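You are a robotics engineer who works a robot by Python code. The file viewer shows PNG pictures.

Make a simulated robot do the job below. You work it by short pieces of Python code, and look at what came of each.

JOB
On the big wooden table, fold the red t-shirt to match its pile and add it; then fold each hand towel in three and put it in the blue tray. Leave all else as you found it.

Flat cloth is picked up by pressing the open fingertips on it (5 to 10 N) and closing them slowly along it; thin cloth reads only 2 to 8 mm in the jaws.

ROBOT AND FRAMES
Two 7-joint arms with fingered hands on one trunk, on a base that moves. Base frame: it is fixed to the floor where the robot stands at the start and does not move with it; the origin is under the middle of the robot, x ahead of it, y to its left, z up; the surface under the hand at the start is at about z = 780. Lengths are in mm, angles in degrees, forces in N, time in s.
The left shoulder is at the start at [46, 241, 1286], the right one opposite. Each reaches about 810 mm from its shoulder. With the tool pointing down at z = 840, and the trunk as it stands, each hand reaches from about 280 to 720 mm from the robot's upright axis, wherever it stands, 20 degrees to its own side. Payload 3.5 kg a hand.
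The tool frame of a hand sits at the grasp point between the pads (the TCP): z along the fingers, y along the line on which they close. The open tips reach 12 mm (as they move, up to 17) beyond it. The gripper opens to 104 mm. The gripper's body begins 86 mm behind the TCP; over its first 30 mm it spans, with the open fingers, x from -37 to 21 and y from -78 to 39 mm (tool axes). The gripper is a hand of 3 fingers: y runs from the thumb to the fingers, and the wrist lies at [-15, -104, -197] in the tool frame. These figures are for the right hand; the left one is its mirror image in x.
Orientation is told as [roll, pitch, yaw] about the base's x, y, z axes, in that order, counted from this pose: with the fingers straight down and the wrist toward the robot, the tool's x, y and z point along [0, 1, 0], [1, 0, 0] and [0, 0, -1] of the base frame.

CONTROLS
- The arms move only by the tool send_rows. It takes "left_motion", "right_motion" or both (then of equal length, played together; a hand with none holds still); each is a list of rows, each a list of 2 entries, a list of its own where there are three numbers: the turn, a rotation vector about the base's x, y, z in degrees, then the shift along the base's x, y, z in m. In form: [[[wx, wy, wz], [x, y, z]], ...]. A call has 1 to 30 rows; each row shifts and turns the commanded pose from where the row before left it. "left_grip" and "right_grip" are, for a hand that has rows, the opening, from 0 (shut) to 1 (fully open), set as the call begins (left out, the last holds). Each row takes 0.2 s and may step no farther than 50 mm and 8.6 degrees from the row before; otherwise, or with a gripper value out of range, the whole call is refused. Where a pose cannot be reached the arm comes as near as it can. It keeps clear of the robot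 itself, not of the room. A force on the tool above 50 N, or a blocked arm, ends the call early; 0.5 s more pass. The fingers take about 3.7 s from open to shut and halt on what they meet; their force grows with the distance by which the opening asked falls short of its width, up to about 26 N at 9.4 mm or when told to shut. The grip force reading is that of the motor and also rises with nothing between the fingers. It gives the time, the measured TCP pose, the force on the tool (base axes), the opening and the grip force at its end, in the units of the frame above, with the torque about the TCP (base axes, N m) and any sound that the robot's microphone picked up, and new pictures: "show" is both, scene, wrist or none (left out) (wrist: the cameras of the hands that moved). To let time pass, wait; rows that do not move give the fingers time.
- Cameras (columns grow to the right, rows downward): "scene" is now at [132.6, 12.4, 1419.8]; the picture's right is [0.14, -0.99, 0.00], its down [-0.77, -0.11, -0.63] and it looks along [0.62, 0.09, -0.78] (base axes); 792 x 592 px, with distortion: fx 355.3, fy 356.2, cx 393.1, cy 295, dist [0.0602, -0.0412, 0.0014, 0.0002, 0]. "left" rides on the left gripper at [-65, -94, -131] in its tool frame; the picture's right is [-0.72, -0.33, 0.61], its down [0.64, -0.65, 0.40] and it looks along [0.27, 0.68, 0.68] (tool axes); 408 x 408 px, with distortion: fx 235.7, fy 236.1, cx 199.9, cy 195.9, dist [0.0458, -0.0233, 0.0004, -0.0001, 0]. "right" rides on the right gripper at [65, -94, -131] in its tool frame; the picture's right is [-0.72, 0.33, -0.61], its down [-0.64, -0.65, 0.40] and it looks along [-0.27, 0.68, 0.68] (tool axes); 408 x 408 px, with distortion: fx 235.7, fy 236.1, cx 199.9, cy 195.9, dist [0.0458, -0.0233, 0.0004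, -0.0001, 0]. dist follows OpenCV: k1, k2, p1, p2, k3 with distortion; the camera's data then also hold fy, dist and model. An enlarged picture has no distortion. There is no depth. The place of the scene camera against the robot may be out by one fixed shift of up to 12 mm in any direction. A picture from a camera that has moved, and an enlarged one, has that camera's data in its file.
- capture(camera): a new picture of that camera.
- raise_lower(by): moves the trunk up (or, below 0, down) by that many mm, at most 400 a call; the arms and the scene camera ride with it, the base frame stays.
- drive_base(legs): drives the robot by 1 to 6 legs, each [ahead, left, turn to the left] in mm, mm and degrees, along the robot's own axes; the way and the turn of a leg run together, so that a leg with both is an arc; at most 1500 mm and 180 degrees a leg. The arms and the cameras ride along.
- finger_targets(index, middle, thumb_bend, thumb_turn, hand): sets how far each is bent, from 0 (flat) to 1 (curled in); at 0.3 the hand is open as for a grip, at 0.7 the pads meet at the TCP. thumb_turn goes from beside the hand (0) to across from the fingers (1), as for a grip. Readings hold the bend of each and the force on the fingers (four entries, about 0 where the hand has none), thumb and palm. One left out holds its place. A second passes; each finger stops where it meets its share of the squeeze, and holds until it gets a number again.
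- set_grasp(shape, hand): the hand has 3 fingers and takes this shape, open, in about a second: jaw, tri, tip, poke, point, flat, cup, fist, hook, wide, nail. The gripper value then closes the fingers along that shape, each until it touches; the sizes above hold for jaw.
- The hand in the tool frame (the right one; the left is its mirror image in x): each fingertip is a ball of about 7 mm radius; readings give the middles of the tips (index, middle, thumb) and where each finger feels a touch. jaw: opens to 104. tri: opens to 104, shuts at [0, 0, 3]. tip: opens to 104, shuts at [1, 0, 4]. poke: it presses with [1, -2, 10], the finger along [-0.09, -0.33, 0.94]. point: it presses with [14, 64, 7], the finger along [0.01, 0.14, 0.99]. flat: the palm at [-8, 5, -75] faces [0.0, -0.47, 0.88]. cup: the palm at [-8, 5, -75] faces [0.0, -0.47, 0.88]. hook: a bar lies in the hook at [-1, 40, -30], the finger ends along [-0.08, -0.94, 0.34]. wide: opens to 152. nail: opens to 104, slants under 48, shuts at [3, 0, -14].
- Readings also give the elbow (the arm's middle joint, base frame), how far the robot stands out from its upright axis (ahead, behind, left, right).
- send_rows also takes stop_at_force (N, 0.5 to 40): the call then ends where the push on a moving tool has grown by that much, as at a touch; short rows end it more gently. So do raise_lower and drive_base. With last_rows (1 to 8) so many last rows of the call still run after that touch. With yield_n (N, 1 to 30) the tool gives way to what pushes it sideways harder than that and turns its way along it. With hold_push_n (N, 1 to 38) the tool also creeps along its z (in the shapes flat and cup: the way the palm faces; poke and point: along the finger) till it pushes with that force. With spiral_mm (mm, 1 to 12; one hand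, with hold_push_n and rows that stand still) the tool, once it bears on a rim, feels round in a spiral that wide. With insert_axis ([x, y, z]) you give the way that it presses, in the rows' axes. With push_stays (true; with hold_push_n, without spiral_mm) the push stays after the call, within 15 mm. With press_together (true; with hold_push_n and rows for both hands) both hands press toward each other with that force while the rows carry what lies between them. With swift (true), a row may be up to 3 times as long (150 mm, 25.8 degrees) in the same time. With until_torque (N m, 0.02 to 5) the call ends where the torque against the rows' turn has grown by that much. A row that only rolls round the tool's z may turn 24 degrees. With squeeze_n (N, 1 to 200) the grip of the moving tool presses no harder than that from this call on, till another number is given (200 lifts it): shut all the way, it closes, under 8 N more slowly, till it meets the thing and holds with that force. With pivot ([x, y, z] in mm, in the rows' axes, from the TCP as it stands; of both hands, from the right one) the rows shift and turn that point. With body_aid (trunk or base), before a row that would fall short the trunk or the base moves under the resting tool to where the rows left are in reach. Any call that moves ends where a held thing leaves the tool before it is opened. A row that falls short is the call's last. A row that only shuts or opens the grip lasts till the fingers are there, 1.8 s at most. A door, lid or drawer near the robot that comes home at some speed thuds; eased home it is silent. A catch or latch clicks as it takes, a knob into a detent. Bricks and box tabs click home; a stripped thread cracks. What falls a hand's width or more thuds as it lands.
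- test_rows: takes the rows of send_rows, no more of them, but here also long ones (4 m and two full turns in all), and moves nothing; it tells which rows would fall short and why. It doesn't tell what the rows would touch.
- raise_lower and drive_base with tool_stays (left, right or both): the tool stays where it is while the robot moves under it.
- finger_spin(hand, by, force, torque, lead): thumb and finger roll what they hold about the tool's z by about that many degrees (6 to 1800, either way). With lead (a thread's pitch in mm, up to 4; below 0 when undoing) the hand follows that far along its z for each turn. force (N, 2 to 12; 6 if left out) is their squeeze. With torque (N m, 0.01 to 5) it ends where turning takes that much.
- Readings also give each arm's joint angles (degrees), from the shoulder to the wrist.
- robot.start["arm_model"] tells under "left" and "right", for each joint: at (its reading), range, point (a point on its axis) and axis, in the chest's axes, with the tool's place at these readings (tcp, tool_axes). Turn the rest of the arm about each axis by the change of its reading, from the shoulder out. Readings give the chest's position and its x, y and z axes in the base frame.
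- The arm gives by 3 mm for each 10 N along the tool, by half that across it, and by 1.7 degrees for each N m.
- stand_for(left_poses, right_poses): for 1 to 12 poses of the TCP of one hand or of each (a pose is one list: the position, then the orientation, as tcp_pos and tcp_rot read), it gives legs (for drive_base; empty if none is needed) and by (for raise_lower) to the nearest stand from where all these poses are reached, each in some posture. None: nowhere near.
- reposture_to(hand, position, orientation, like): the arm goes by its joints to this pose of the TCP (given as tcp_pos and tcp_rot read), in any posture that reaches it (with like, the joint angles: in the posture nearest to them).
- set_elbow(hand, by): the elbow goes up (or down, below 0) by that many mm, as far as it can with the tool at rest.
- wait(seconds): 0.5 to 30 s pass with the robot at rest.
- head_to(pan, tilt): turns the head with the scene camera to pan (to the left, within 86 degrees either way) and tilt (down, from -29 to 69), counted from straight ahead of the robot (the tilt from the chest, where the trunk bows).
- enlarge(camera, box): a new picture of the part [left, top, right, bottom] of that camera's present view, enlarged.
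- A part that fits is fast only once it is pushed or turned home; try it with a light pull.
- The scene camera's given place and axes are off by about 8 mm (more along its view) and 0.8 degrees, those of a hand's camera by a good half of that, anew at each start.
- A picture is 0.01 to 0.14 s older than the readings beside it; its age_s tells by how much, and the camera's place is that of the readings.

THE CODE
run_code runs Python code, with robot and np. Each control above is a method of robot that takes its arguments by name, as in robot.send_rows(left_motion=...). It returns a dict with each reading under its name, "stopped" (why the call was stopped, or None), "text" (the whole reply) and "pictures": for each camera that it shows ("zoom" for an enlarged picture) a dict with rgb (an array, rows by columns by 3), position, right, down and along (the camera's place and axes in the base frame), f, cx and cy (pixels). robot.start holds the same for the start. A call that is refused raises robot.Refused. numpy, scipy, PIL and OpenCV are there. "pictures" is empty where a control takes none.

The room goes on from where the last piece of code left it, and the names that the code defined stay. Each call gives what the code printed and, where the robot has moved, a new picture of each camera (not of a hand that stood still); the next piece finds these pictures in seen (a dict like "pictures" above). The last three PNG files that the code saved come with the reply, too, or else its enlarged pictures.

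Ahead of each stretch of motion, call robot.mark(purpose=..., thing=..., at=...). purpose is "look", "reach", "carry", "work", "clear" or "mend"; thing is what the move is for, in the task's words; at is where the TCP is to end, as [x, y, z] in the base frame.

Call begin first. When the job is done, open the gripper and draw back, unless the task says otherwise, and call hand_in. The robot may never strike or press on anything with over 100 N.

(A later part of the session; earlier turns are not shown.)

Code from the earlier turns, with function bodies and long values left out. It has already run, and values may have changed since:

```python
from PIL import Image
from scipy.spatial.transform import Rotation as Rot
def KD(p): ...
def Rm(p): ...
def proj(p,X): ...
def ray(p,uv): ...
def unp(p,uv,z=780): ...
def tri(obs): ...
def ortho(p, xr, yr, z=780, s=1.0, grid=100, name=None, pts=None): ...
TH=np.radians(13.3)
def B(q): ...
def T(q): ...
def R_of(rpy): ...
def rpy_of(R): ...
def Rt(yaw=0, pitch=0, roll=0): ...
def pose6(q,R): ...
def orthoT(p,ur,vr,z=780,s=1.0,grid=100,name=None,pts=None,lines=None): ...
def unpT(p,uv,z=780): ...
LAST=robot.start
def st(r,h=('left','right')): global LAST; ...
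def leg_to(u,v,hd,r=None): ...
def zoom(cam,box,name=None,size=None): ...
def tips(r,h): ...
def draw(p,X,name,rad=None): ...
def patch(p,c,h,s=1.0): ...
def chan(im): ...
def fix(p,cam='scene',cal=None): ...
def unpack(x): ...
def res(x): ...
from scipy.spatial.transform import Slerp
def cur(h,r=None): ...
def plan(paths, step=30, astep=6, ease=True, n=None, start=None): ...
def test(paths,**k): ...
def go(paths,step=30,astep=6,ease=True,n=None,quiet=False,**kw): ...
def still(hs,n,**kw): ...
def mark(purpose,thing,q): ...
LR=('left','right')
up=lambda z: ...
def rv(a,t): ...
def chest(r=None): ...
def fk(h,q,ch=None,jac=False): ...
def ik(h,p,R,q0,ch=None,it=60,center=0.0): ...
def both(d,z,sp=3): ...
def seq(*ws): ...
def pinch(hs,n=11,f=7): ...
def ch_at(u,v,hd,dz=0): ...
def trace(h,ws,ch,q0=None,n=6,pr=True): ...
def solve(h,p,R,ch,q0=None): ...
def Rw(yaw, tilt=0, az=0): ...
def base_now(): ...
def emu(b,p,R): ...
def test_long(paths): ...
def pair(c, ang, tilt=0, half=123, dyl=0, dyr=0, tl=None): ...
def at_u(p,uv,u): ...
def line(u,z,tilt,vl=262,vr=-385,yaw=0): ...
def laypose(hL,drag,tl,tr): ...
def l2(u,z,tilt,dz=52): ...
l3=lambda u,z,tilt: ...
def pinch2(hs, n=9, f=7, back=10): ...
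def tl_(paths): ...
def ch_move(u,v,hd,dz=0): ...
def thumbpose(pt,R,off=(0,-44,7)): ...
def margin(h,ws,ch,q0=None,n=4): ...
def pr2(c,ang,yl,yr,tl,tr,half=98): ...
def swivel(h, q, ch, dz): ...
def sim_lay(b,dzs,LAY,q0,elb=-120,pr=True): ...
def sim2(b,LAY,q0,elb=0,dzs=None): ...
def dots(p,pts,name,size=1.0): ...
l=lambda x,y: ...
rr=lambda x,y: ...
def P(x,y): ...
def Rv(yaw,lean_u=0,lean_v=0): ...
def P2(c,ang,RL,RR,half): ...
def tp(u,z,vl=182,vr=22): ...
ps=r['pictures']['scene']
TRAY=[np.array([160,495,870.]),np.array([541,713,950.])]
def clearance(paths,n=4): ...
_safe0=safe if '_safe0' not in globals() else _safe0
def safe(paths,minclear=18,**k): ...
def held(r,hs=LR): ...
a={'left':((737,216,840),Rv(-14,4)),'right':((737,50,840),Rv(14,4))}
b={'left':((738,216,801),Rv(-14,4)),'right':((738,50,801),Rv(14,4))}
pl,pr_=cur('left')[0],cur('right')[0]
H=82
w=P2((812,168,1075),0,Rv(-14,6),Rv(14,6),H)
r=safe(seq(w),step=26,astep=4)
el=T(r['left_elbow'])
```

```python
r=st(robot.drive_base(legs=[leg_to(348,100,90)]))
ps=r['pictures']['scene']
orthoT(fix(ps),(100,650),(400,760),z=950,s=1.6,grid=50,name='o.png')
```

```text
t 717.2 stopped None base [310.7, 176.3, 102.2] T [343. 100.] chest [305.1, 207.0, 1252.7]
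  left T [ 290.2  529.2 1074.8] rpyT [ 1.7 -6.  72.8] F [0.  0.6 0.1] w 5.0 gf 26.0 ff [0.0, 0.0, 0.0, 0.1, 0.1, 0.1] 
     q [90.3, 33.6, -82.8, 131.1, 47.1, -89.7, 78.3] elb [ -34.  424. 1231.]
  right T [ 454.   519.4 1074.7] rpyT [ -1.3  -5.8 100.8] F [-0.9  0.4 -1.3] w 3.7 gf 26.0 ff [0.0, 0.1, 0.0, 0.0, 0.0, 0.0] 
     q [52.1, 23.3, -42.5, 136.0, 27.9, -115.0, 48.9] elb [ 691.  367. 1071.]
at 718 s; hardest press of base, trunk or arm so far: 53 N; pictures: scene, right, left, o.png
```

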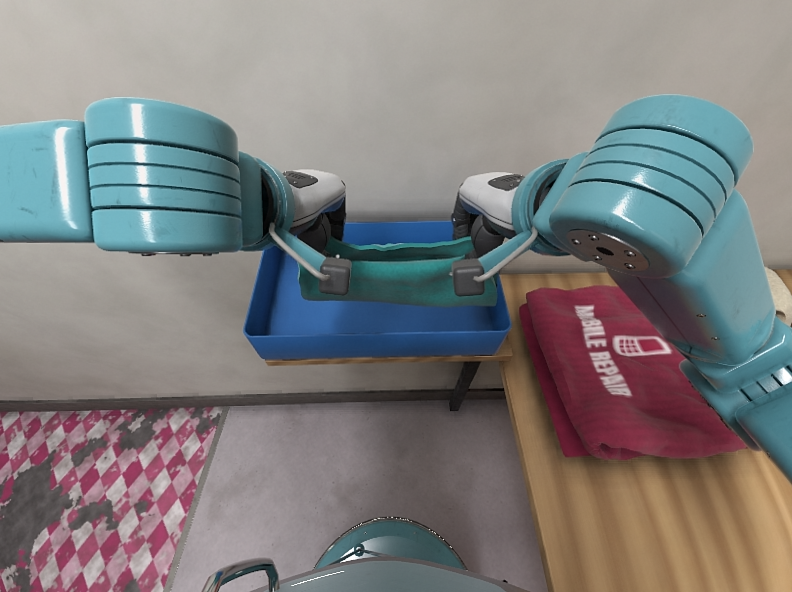

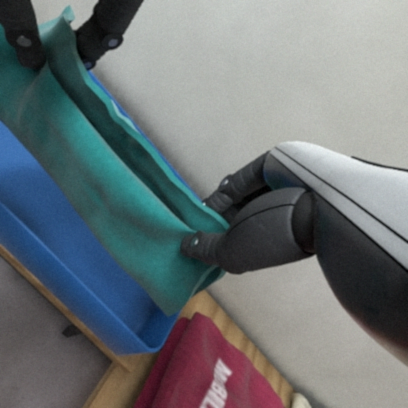

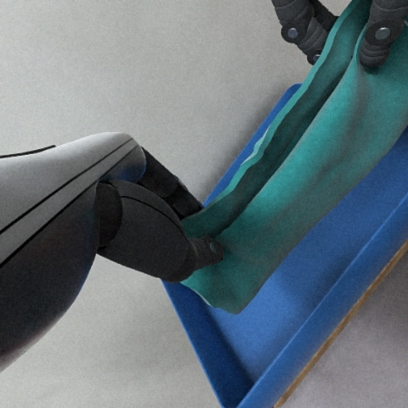

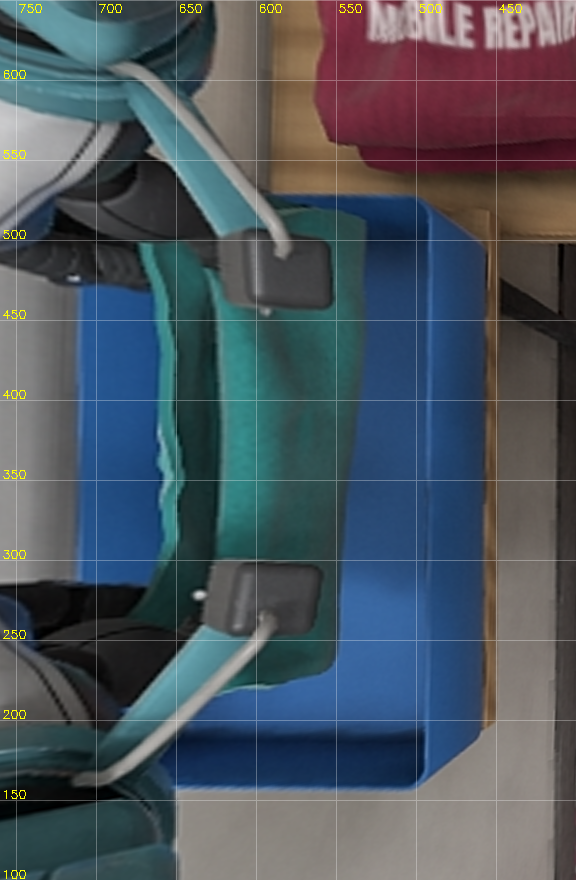

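```python
zs=zoom('scene',(230,200,530,400),'a.png')
zl=zoom('left',(140,230,330,408),'b.png',size=1.8); zr=zoom('right',(50,230,230,408),'c.png',size=1.8)
```

```text
at 718 s; hardest press of base, trunk or arm so far: 53 N; pictures: a.png, b.png, c.png
```

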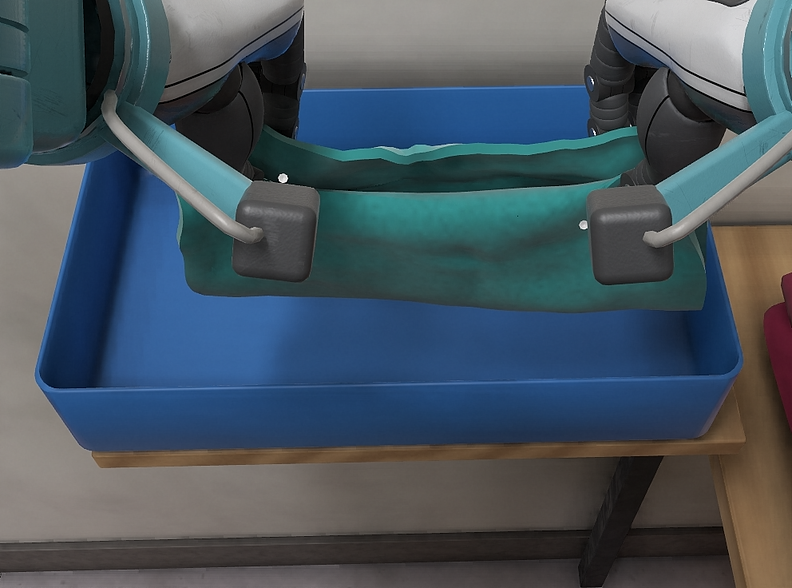

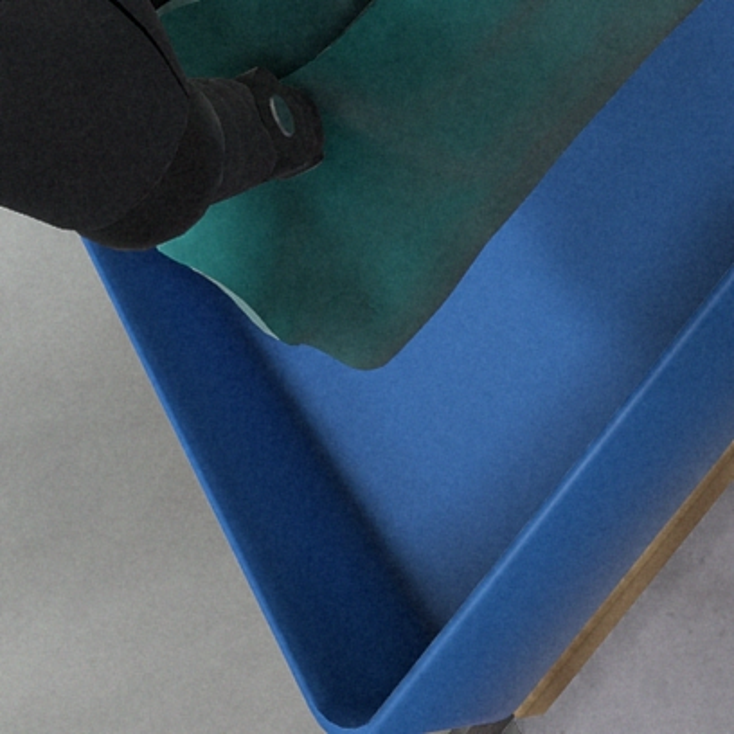

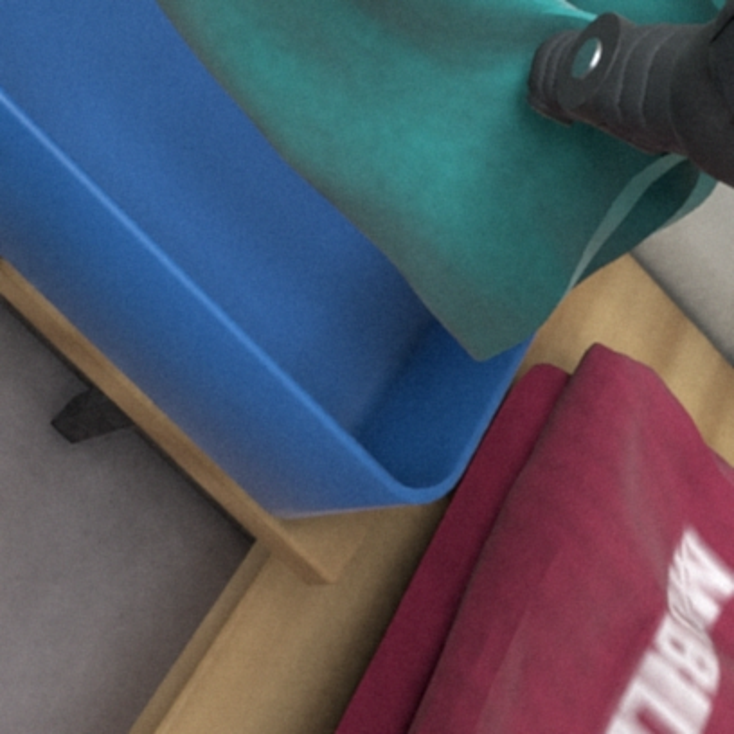

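```python
S_=fix(zs); L_=fix(zl,'left'); R_=fix(zr,'right'); k=1.8
for nm,obs in [('rimL',[(S_,(42,386)),(L_,P(335,730))]),('rimR',[(S_,(738,372)),(R_,P(436,497))]),('shelfR',[(S_,(745,442)),(R_,P(337,580))]),('shelfL',[(S_,(92,452)),(L_,P(514,714))]),('botR',[(S_,(702,310)),(R_,P(480,360))]),('botL',[(S_,(195,292)),(L_,P(375,368))])]:
    X,e=tri(obs); print(nm,np.round(T(X)),e)
for z in (940,950): print(z,[np.round(unpT(S_,uv,z)[0][:2]) for uv in [(400,380),(400,88),(37,372),(742,360)]])
for z in (865,875): print(z,[np.round(unpT(S_,uv,z)[0][:2]) for uv in [(400,446),(88,448),(700,438),(98,375),(130,180)]])
```

```text
rimL [154. 507. 937.] [array([-4.2, -5.5]), array([7.8, 1.5])]
rimR [536. 508. 926.] [array([ 3.1, -3. ]), array([-4.9,  0.2])]
shelfR [563. 506. 839.] [array([ 2. , -1.2]), array([-2.4, -0.4])]
shelfL [160. 501. 861.] [array([-2.3, -1.5]), array([ 2.9, -0.6])]
botR [505. 518. 974.] [array([ 2.1, -2.6]), array([-3.9,  0.6])]
botL [244. 526. 993.] [array([-4.7, -5.7]), array([8.8, 0.6])]
940 [array([347., 500.]), array([350., 721.]), array([154., 510.]), array([532., 506.])]
950 [array([347., 494.]), array([350., 710.]), array([158., 504.]), array([528., 500.])]
865 [array([345., 497.]), array([160., 501.]), array([525., 496.]), array([158., 551.]), array([154., 712.])]
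875 [array([346., 492.]), array([164., 496.]), array([522., 492.]), array([162., 545.]), array([158., 703.])]
at 718 s; hardest press of base, trunk or arm so far: 53 N; pictures: none, as the robot has not moved
```

```python
TRAY=[np.array([153,500,850.]),np.array([541,725,950.])]
def PT(v,z,tilt,H,u=343):
    return {'left':(np.array([u-H,v,z]),Rw(76,tilt,90)),'right':(np.array([u+H,v,z]),Rw(104,tilt,90))}
TL=[PT(640,1030,8,H),PT(672,975,8,H),PT(668,952,5,H),PT(632,922,-4,H),PT(592,886,-10,H)]
print(tl_(seq(*TL)),clearance(seq(*TL)))
for h in LR: trace(h,[w[h] for w in TL],chest())
```

```text
every row is in reach (84, 'right', 'tray', array([ 537.,  473., 1084.]))
    left [ 261  640 1030] err 0 q [ 85.  35. -84. 110.  40. -73.  66.] elb [ -41.  417. 1204.]
    left [261 672 975] err 0 q [ 78.  32. -85.  99.  35. -65.  63.] elb [ -26.  417. 1172.]
    left [261 668 952] err 0 q [ 75.  31. -83.  97.  36. -65.  60.] elb [ -21.  415. 1158.]
    left [261 632 922] err 0 q [ 72.  31. -82.  97.  42. -68.  58.] elb [ -21.  410. 1144.]
    left [261 592 886] err 0 q [ 67.  31. -82.  99.  43. -69.  59.] elb [ -25.  399. 1125.]
    right [ 425  640 1030] err 0 q [ 58.  22. -51. 107.  26. -88.  42.] elb [ 682.  386. 1092.]
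    right [425 672 975] err 0 q [ 57.  21. -55.  97.  24. -76.  41.] elb [ 678.  382. 1083.]
    right [425 668 952] err 0 q [ 56.  21. -57.  94.  26. -74.  41.] elb [ 676.  380. 1080.]
    right [425 632 922] err 0 q [ 55.  22. -58.  94.  32. -78.  42.] elb [ 679.  375. 1075.]
    right [425 592 886] err 0 q [ 52.  23. -61.  96.  34. -79.  44.] elb [ 687.  363. 1063.]
at 718 s; hardest press of base, trunk or arm so far: 53 N; pictures: scene
```

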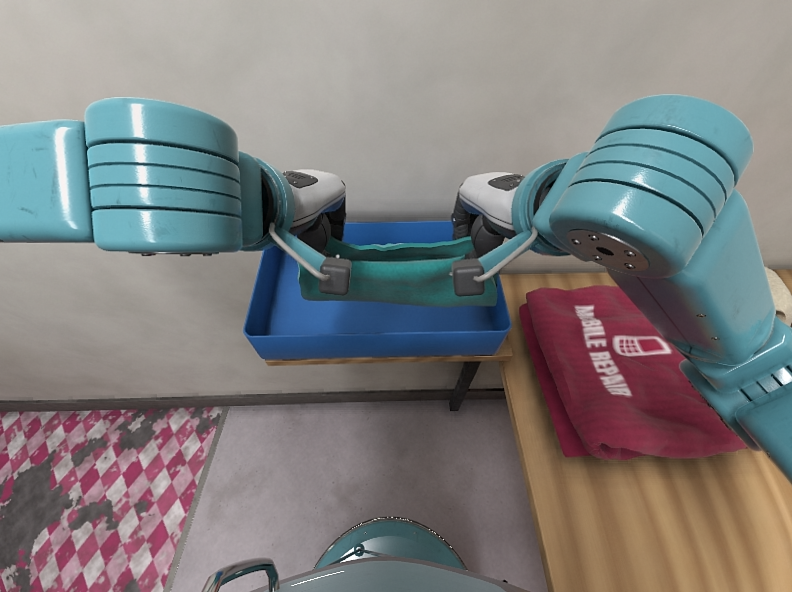

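```python
r=safe(seq(*TL),step=20,astep=4)
zs=zoom('scene',(230,180,530,400),'a.png')
```

```text
t 721.6 stopped None base [310.6, 176.4, 102.2] T [343. 100.] chest [305.3, 204.5, 1252.4]
  left T [262.4 598.5 903.3] rpyT [-2.4  8.1 75.7] F [-1.8  8.3 31.8] w 5.6 gf 25.4 ff [0.0, 0.0, 0.1, 0.0, 0.0, 0.0] 
     q [75.2, 32.1, -89.9, 99.5, 46.9, -65.6, 63.2] elb [ -27.  412. 1157.]
  right T [422.8 597.  902.1] rpyT [  2.4   7.9 104. ] F [ 0.7  6.9 26.4] w 4.7 gf 26.1 ff [0.1, 0.1, 0.1, 0.0, 0.0, 0.1] 
     q [46.0, 19.0, -50.0, 97.4, 28.0, -84.3, 37.5] elb [ 666.  350. 1041.]
  !! left off by 18.5 []
  !! right off by 17.0 []
at 722 s; hardest press of base, trunk or arm so far: 53 N; pictures: scene, right, left, a.png
```

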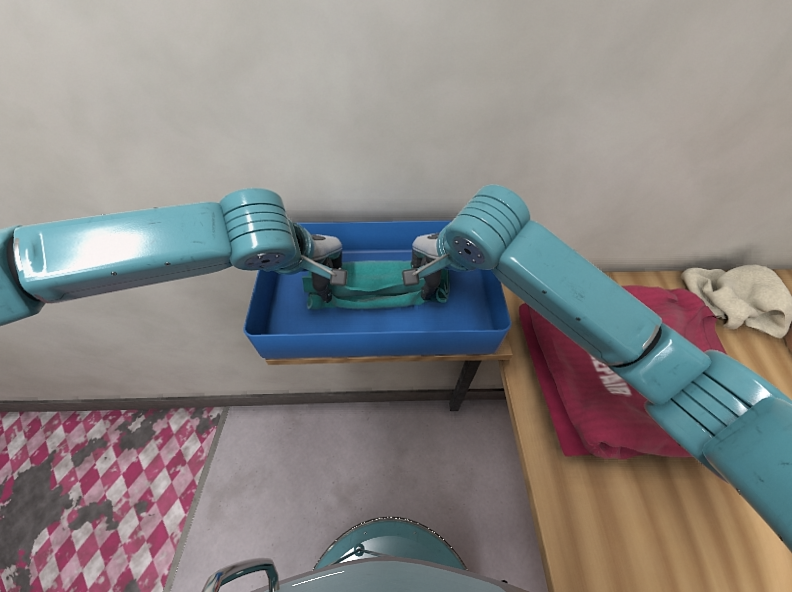

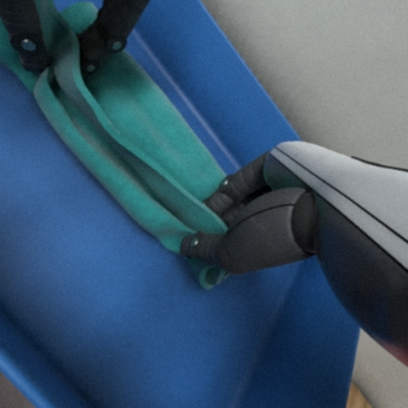

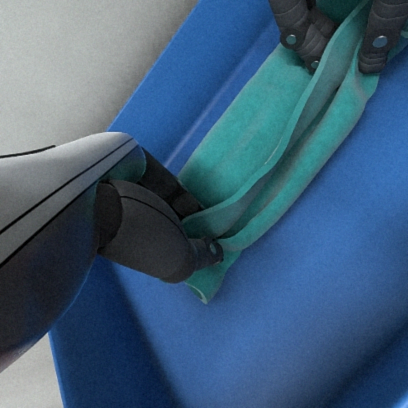

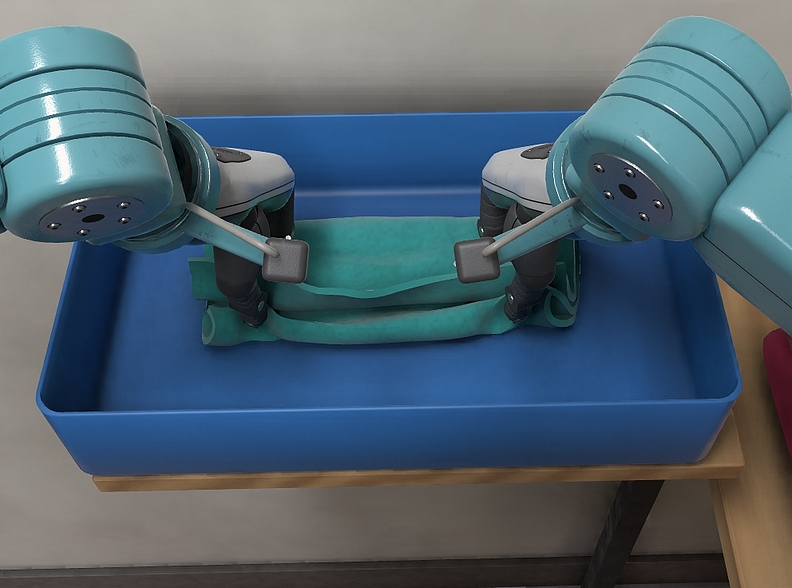

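```python
r=st(robot.send_rows(left_motion=[[[0,0,0],[0,0,.012]]]*2,right_motion=[[[0,0,0],[0,0,.012]]]*2))
mark('clear','teal hand towel',(343,560,1040))
r=still(LR,4,left_grip=.4,right_grip=.4)
r=safe(seq(PT(588,945,-6,H),PT(570,1040,0,H+20)),step=22,astep=4)
zs=zoom('scene',(230,180,530,400),'a.png')
orthoT(fix(zs),(130,560),(470,750),z=900,s=2,grid=50,name='o.png')
```

```text
t 723.0 stopped None base [310.7, 176.1, 102.2] T [343. 100.] chest [304.7, 207.0, 1251.5]
  left T [260.5 591.2 911.1] rpyT [-2.4  9.8 75.6] F [0.6 1.5 1.2] w 5.3 gf 26.7 ff [0.0, 0.1, 0.0, 0.0, 0.1, 0.0] 
     q [76.1, 32.8, -89.2, 101.5, 49.2, -67.8, 62.9] elb [ -31.  412. 1161.]
  right T [424.6 591.4 910. ] rpyT [  2.3   9.8 104.1] F [-1.5  0.5  0.2] w 4.0 gf 25.9 ff [0.1, 0.0, 0.1, 0.1, 0.1, 0.0] 
     q [46.9, 19.0, -49.5, 98.8, 29.7, -87.7, 37.6] elb [ 666.  353. 1043.]
t 724.9 stopped None base [310.6, 176.3, 102.2] T [343. 100.] chest [304.7, 206.9, 1251.8]
  left T [260.7 592.4 911.7] rpyT [-2.4  9.6 75.7] F [-0.2  1.6  2.9] w 43.4 gf 0.0 ff [0.1, 0.0, 0.0, 0.0, 0.1, 0.1] 
     q [76.1, 32.8, -89.2, 101.4, 49.0, -67.8, 63.0] elb [ -30.  412. 1161.]
  right T [424.7 591.6 910.8] rpyT [  2.3   9.8 104.1] F [-0.5  0.9  1.1] w 43.4 gf 0.1 ff [0.0, 0.0, 0.1, 0.0, 0.0, 0.1] 
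     q [46.9, 19.0, -49.5, 98.8, 29.7, -87.8, 37.6] elb [ 666.  353. 1043.]
t 727.1 stopped None base [310.6, 176.2, 102.2] T [343. 100.] chest [304.6, 206.7, 1252.9]
  left T [ 240.3  568.9 1038.5] rpyT [-0.1 -0.1 75.9] F [-0.4  0.8  0.3] w 42.2 gf 0.1 ff [0.0, 0.0, 0.1, 0.0, 0.0, 0.0] 
     q [87.0, 41.6, -83.7, 122.4, 50.8, -79.7, 69.3] elb [ -71.  401. 1219.]
  right T [ 444.5  570.3 1039.3] rpyT [ 2.000e-01 -1.000e-01  1.043e+02] F [-0.2  0.3 -1.2] w 42.5 gf 0.0 ff [0.0, 0.1, 0.0, 0.0, 0.1, 0.0] 
     q [53.7, 23.8, -44.1, 119.8, 33.0, -102.3, 42.5] elb [ 693.  371. 1078.]
at 727 s; hardest press of base, trunk or arm so far: 53 N; pictures: scene, right, left, a.png, o.png
```

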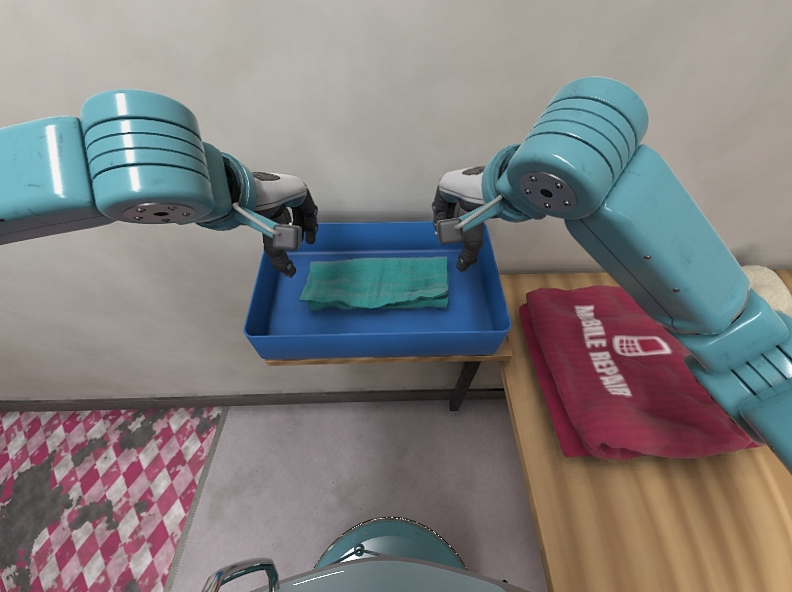

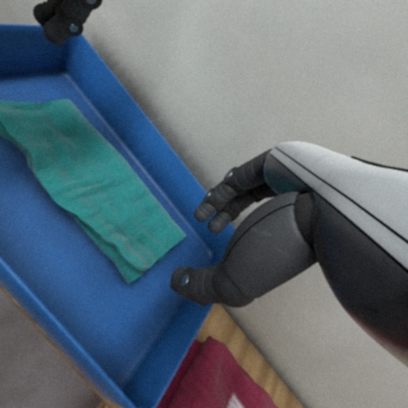

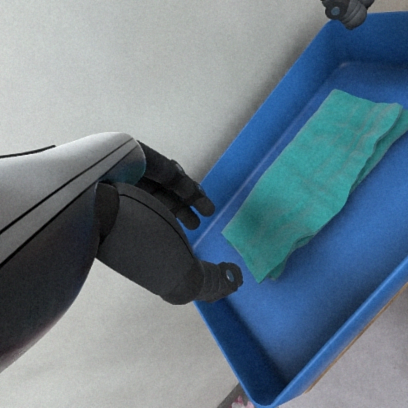

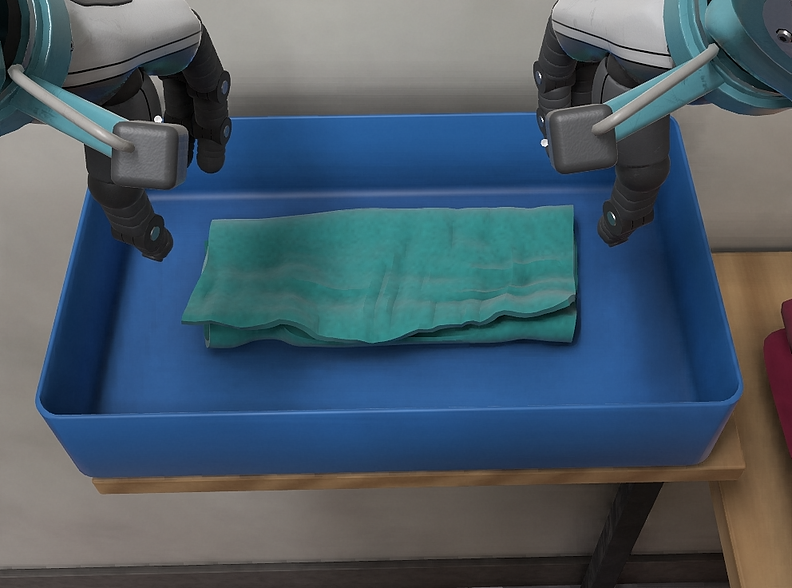

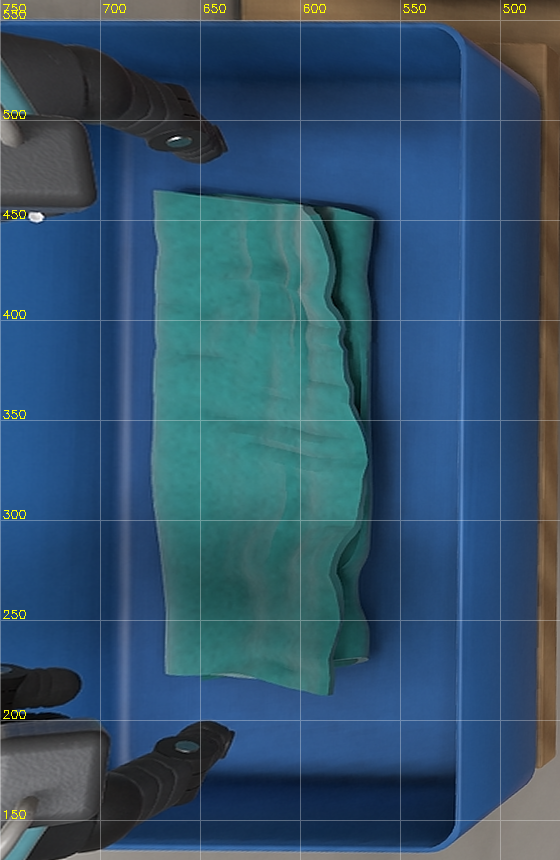

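```python
L_=fix(seen['left'],'left'); R_=fix(seen['right'],'right'); S_=fix(zs)
for nm,obs in [('FL',[(L_,(222,232)),(R_,(70,99)),(S_,(211,220))]),('FR',[(L_,(333,89)),(R_,(187,236)),(S_,(573,206))]),('NR top',[(L_,(403,104)),(R_,(144,274))]),('NL top',[(L_,(258,283)),(S_,(182,321))]),('rim FL',[(R_,(77,33)),(L_,(183,211))])]:
    X,e=tri(obs); print(nm,np.round(T(X)),e)
for h in LR:
    el=T(LAST[h+'_elbow']); print(h,el,np.hypot(el[0]-343,el[1]-100))
```

```text
FL [224. 667. 903.] [array([0.4, 1.1]), array([-0.5,  0.7]), array([ 0.6, -3.8])]
FR [467. 678. 898.] [array([1.2, 1.2]), array([-0.5,  0.3]), array([ 0.7, -4.4])]
NR top [457. 589. 908.] [array([1.1, 0.5]), array([ 0.8, -0.7])]
NL top [213. 587. 898.] [array([ 0. , -0.1]), array([-0.2,  0.1])]
rim FL [ 231.  642. 1010.] [array([ 0.5, -0.3]), array([0.4, 0.3])]
left [ -70.64319681  401.00690611 1219.        ] 511.5719419491517
right [ 692.8282194   370.55371864 1078.        ] 442.2432563206896
at 727 s; hardest press of base, trunk or arm so far: 53 N; pictures: none, as the robot has not moved
```

```python
def legs_to(*poses):
    out=[]; fake=dict(LAST)
    for u,v,hd in poses:
        out.append(leg_to(u,v,hd,fake)); t=B([u,v,0]); fake={'robot x, y, heading':[t[0],t[1],hd+np.degrees(TH)]}
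    return out
mark('reach','cream hand towel',(960,560,960))
r=st(robot.drive_base(legs=legs_to((372,115,22),(388,180,3))))
zs=zoom('scene',(120,165,300,300),'a.png')
```

```text
t 731.7 stopped None base [335.9, 258.9, 16.1] T [386. 175.] chest [369.6, 271.0, 1252.9]
  left T [ 852.4  310.4 1037.9] rpyT [ -0.2   0.  -10.3] F [ 0.6  0.5 -0.2] w 42.2 gf 0.1 ff [0.0, 0.0, 0.0, 0.0, 0.0, 0.0] 
     q [87.0, 41.5, -83.8, 122.2, 50.8, -79.6, 69.2] elb [ 664.  610. 1219.]
  right T [ 866.8  107.2 1038.9] rpyT [ 0.2  0.  18.1] F [-0.2  0.7 -0.8] w 42.5 gf 0.0 ff [0.1, 0.0, 0.0, 0.1, 0.1, 0.0] 
     q [53.6, 23.8, -44.1, 119.8, 33.0, -102.3, 42.5] elb [ 684. -153. 1078.]
at 732 s; hardest press of base, trunk or arm so far: 53 N; pictures: scene, right, left, a.png
```

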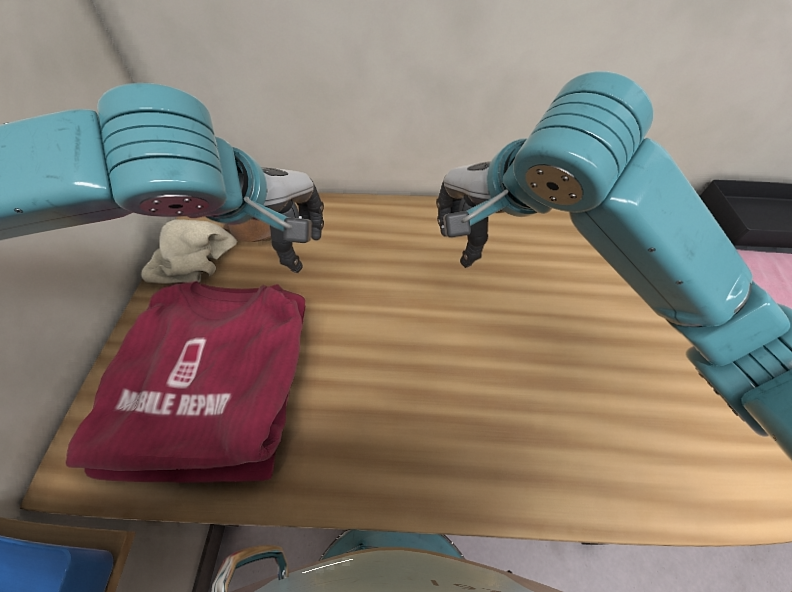

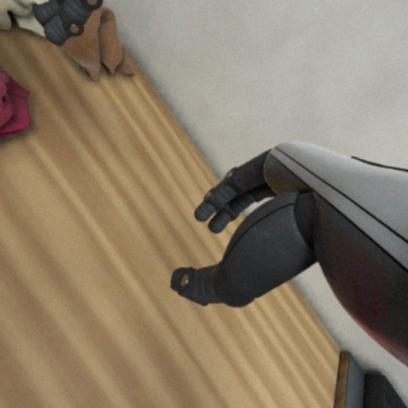

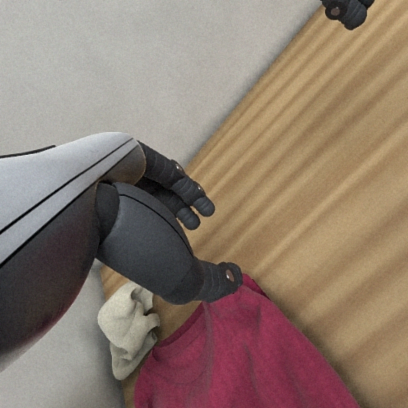

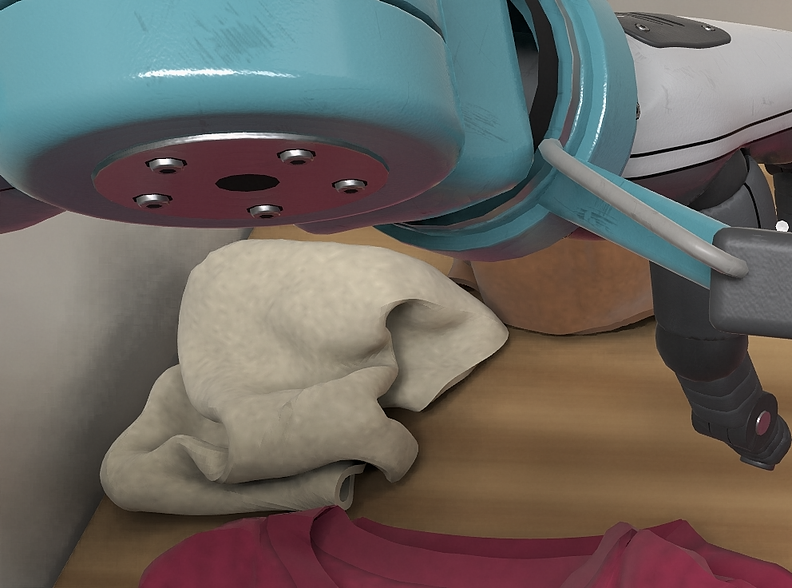

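```python
p=robot.capture(camera='scene')['pictures']['scene']
Image.fromarray(p['rgb']).resize((1188,888),Image.BICUBIC).save('s.png')
c=proj(p,np.array([B([1080,580,820])]))[0]; print(c)
zs=zoom('scene',[c[0]-80,c[1]-65,c[0]+80,c[1]+55],'zs.png')
print(zs['rgb'].shape)
orthoT(zs,(920,1280),(400,740),z=790,s=2.5,grid=50,name='o.png')
st(LAST)
```

```text
[223.73919607 227.62588343]
(588, 792, 3)
t 731.7 stopped None base [335.9, 258.9, 16.1] T [386. 175.] chest [369.6, 271.0, 1252.9]
  left T [ 852.4  310.4 1037.9] rpyT [ -0.2   0.  -10.3] F [ 0.6  0.5 -0.2] w 42.2 gf 0.1 ff [0.0, 0.0, 0.0, 0.0, 0.0, 0.0] 
     q [87.0, 41.5, -83.8, 122.2, 50.8, -79.6, 69.2] elb [ 664.  610. 1219.]
  right T [ 866.8  107.2 1038.9] rpyT [ 0.2  0.  18.1] F [-0.2  0.7 -0.8] w 42.5 gf 0.0 ff [0.1, 0.0, 0.0, 0.1, 0.1, 0.0] 
     q [53.6, 23.8, -44.1, 119.8, 33.0, -102.3, 42.5] elb [ 684. -153. 1078.]
at 732 s; hardest press of base, trunk or arm so far: 53 N; pictures: s.png, zs.png, o.png
```

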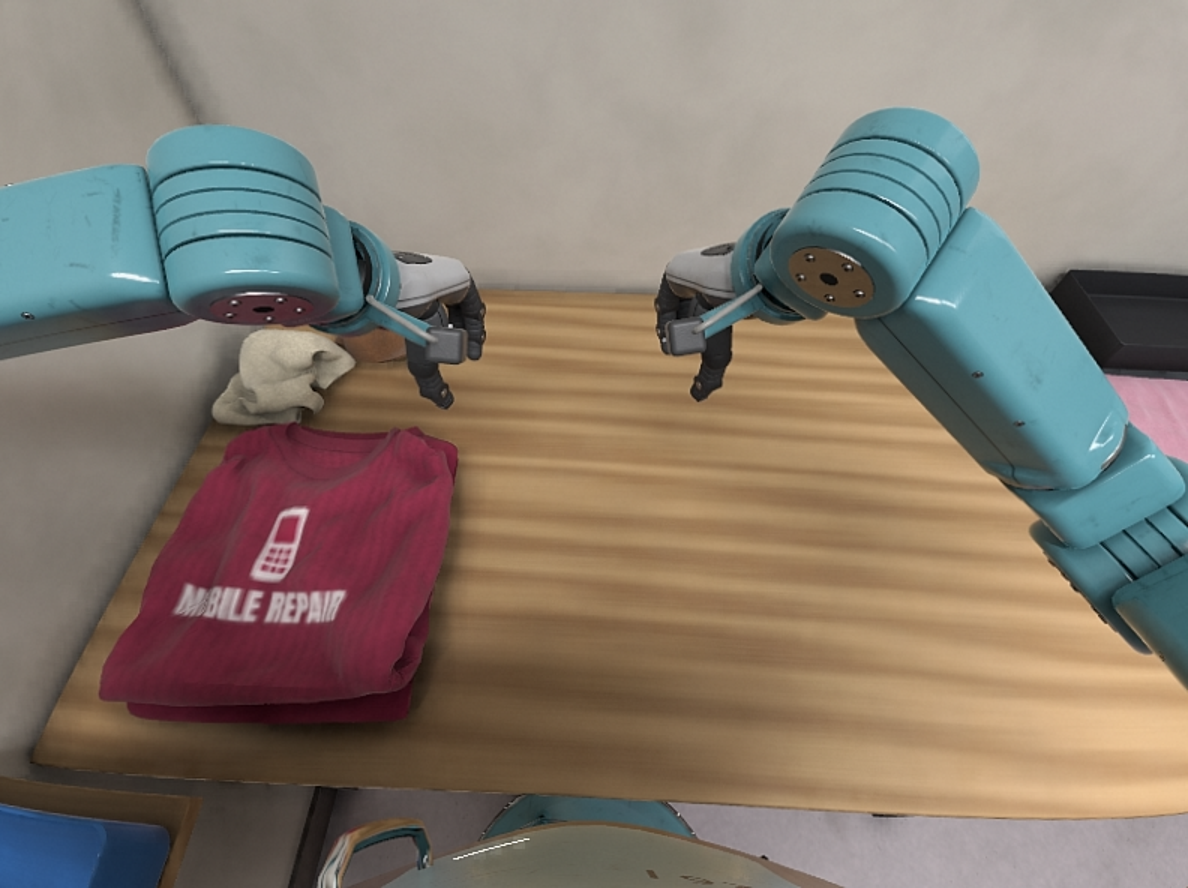

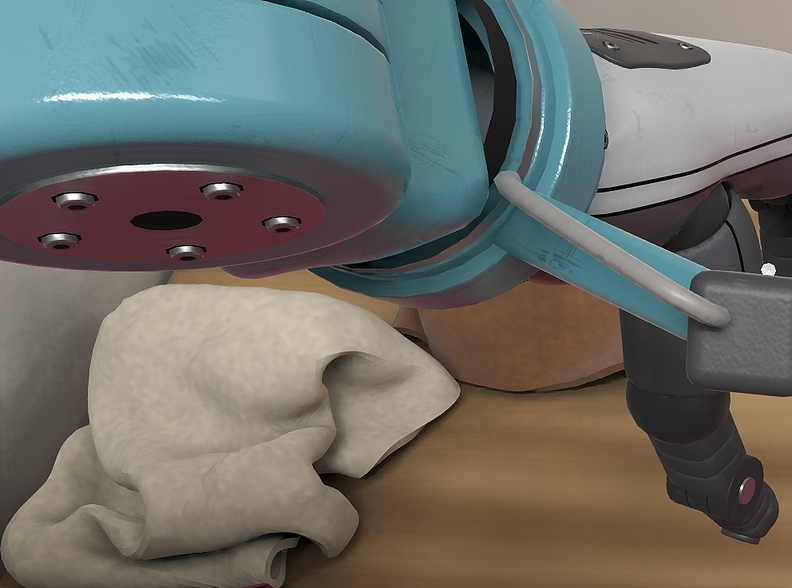

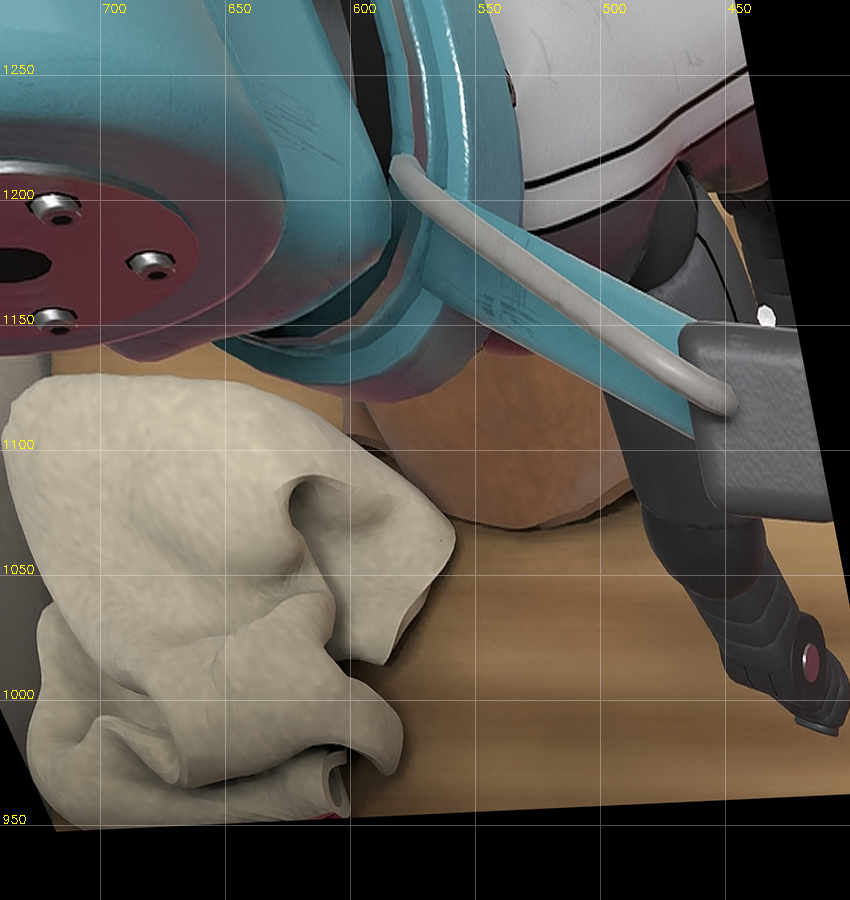

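```python
pl=robot.capture(camera='left')['pictures']['left']; prr=robot.capture(camera='right')['pictures']['right']
for nm,pp in (('left',pl),('right',prr)):
    print(nm,np.round(T(pp['position'])),proj(pp,np.array([B([1020,600,810]),B([972,585,800]),B([1160,520,830])])))
Image.fromarray(np.hstack([pl['rgb'],prr['rgb']])).resize((1632,816),Image.BICUBIC).save('a.png')
c=proj(p,np.array([B([1030,630,820])]))[0]; print(c)
zs=zoom('scene',[c[0]-62,c[1]-42,c[0]+62,c[1]+51],'zs.png',1.5)
```

```text
left [ 748.  264. 1170.] [[140.74813035 320.14319291]
 [156.35551336 338.01226178]
 [139.47023102 242.81989794]]
right [ 758.  139. 1170.] [[ -0.91517179   1.84349561]
 [-28.65088553  11.07558218]
 [ 98.35179113  35.81520329]]
[192.29440473 243.61104791]
at 732 s; hardest press of base, trunk or arm so far: 53 N; pictures: a.png, zs.png
```

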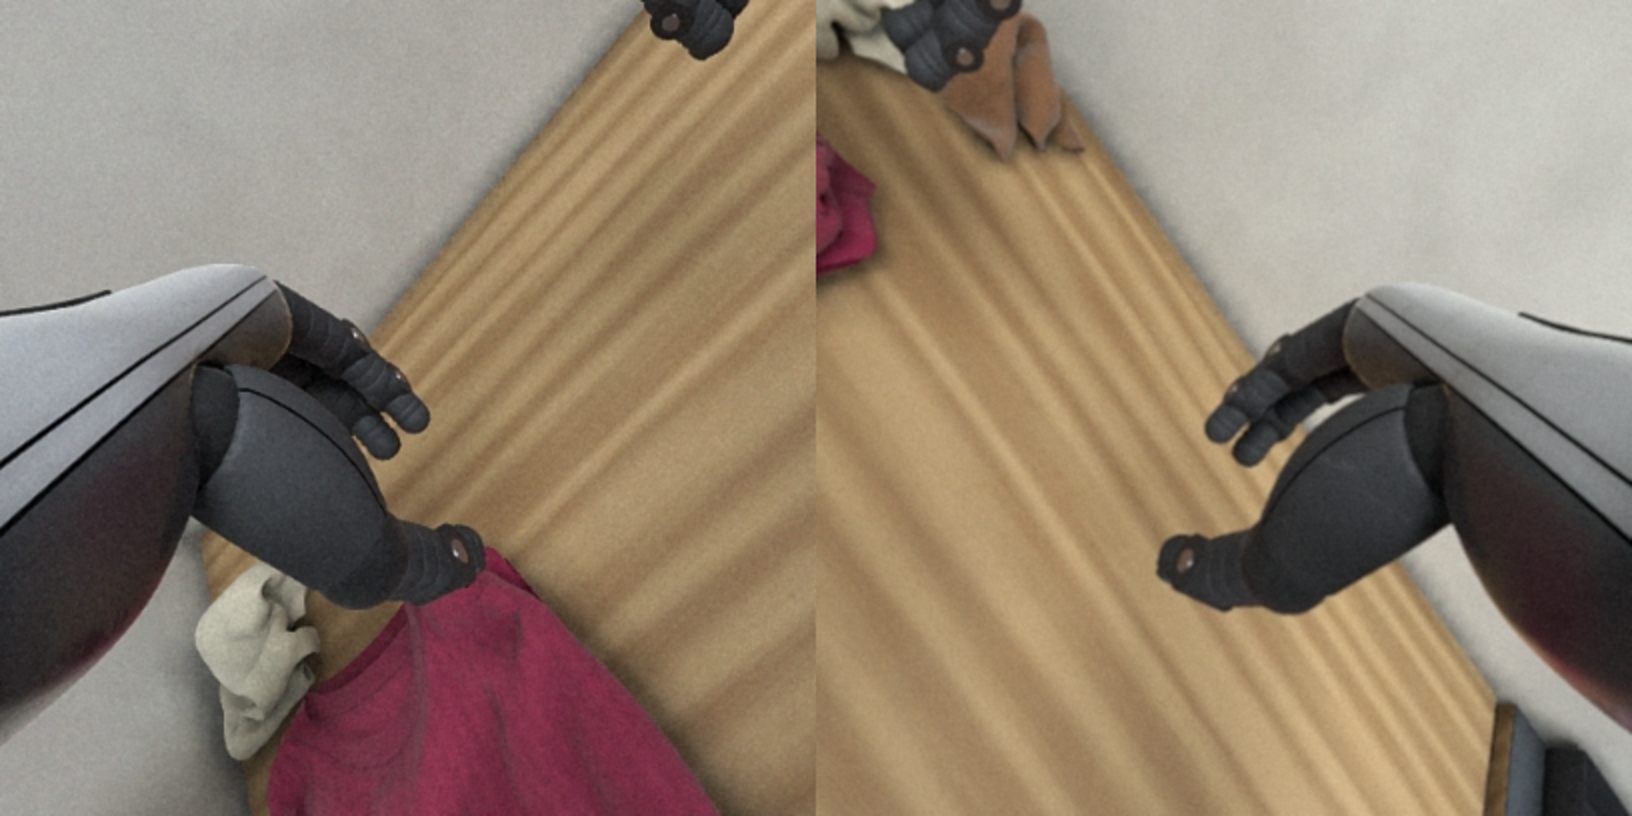

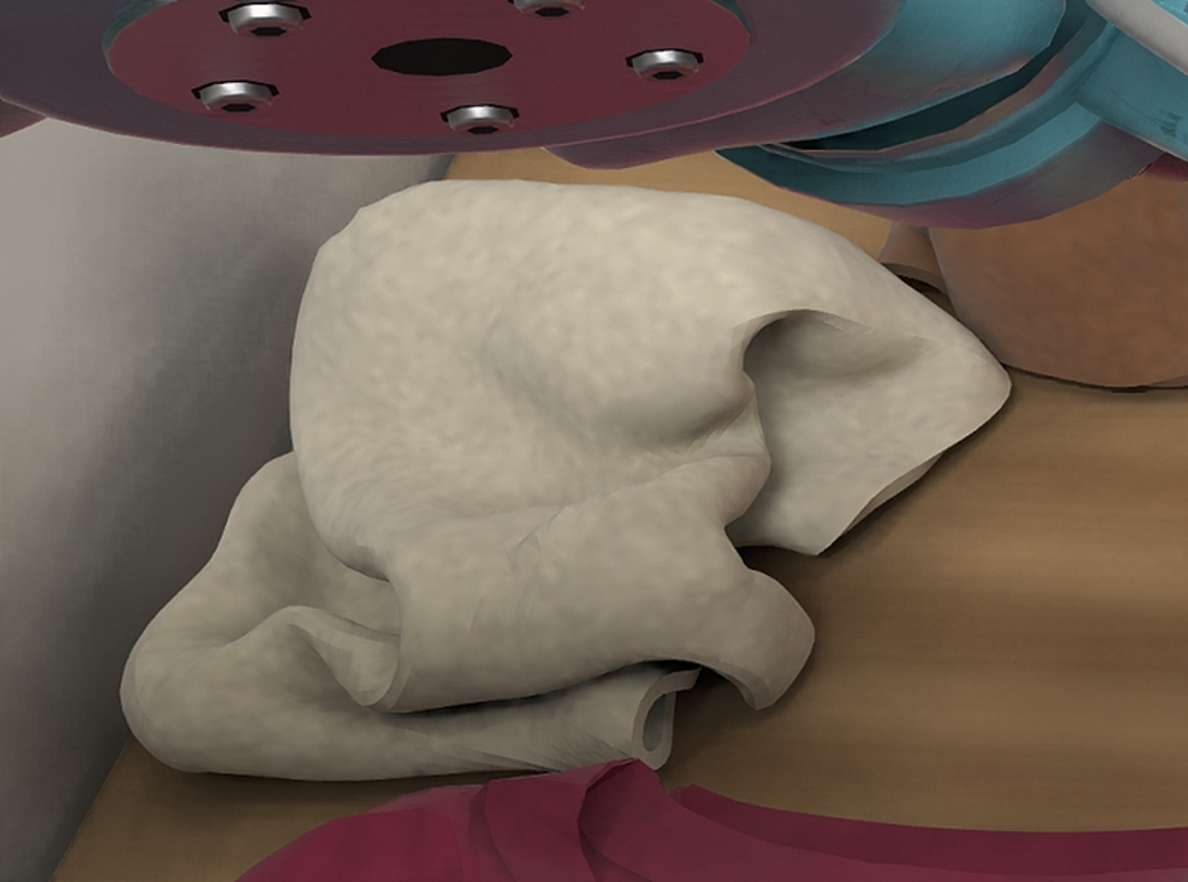

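```python
zl=zoom('left',[85,270,185,390],'zl.png',2.2)
print(zl['rgb'].shape)
zr=zoom('right',[0,0,140,100],'zr.png',2.2)
print(zr['rgb'].shape)
```

```text
(408, 408, 3)
(408, 408, 3)
at 732 s; hardest press of base, trunk or arm so far: 53 N; pictures: zl.png, zr.png
```

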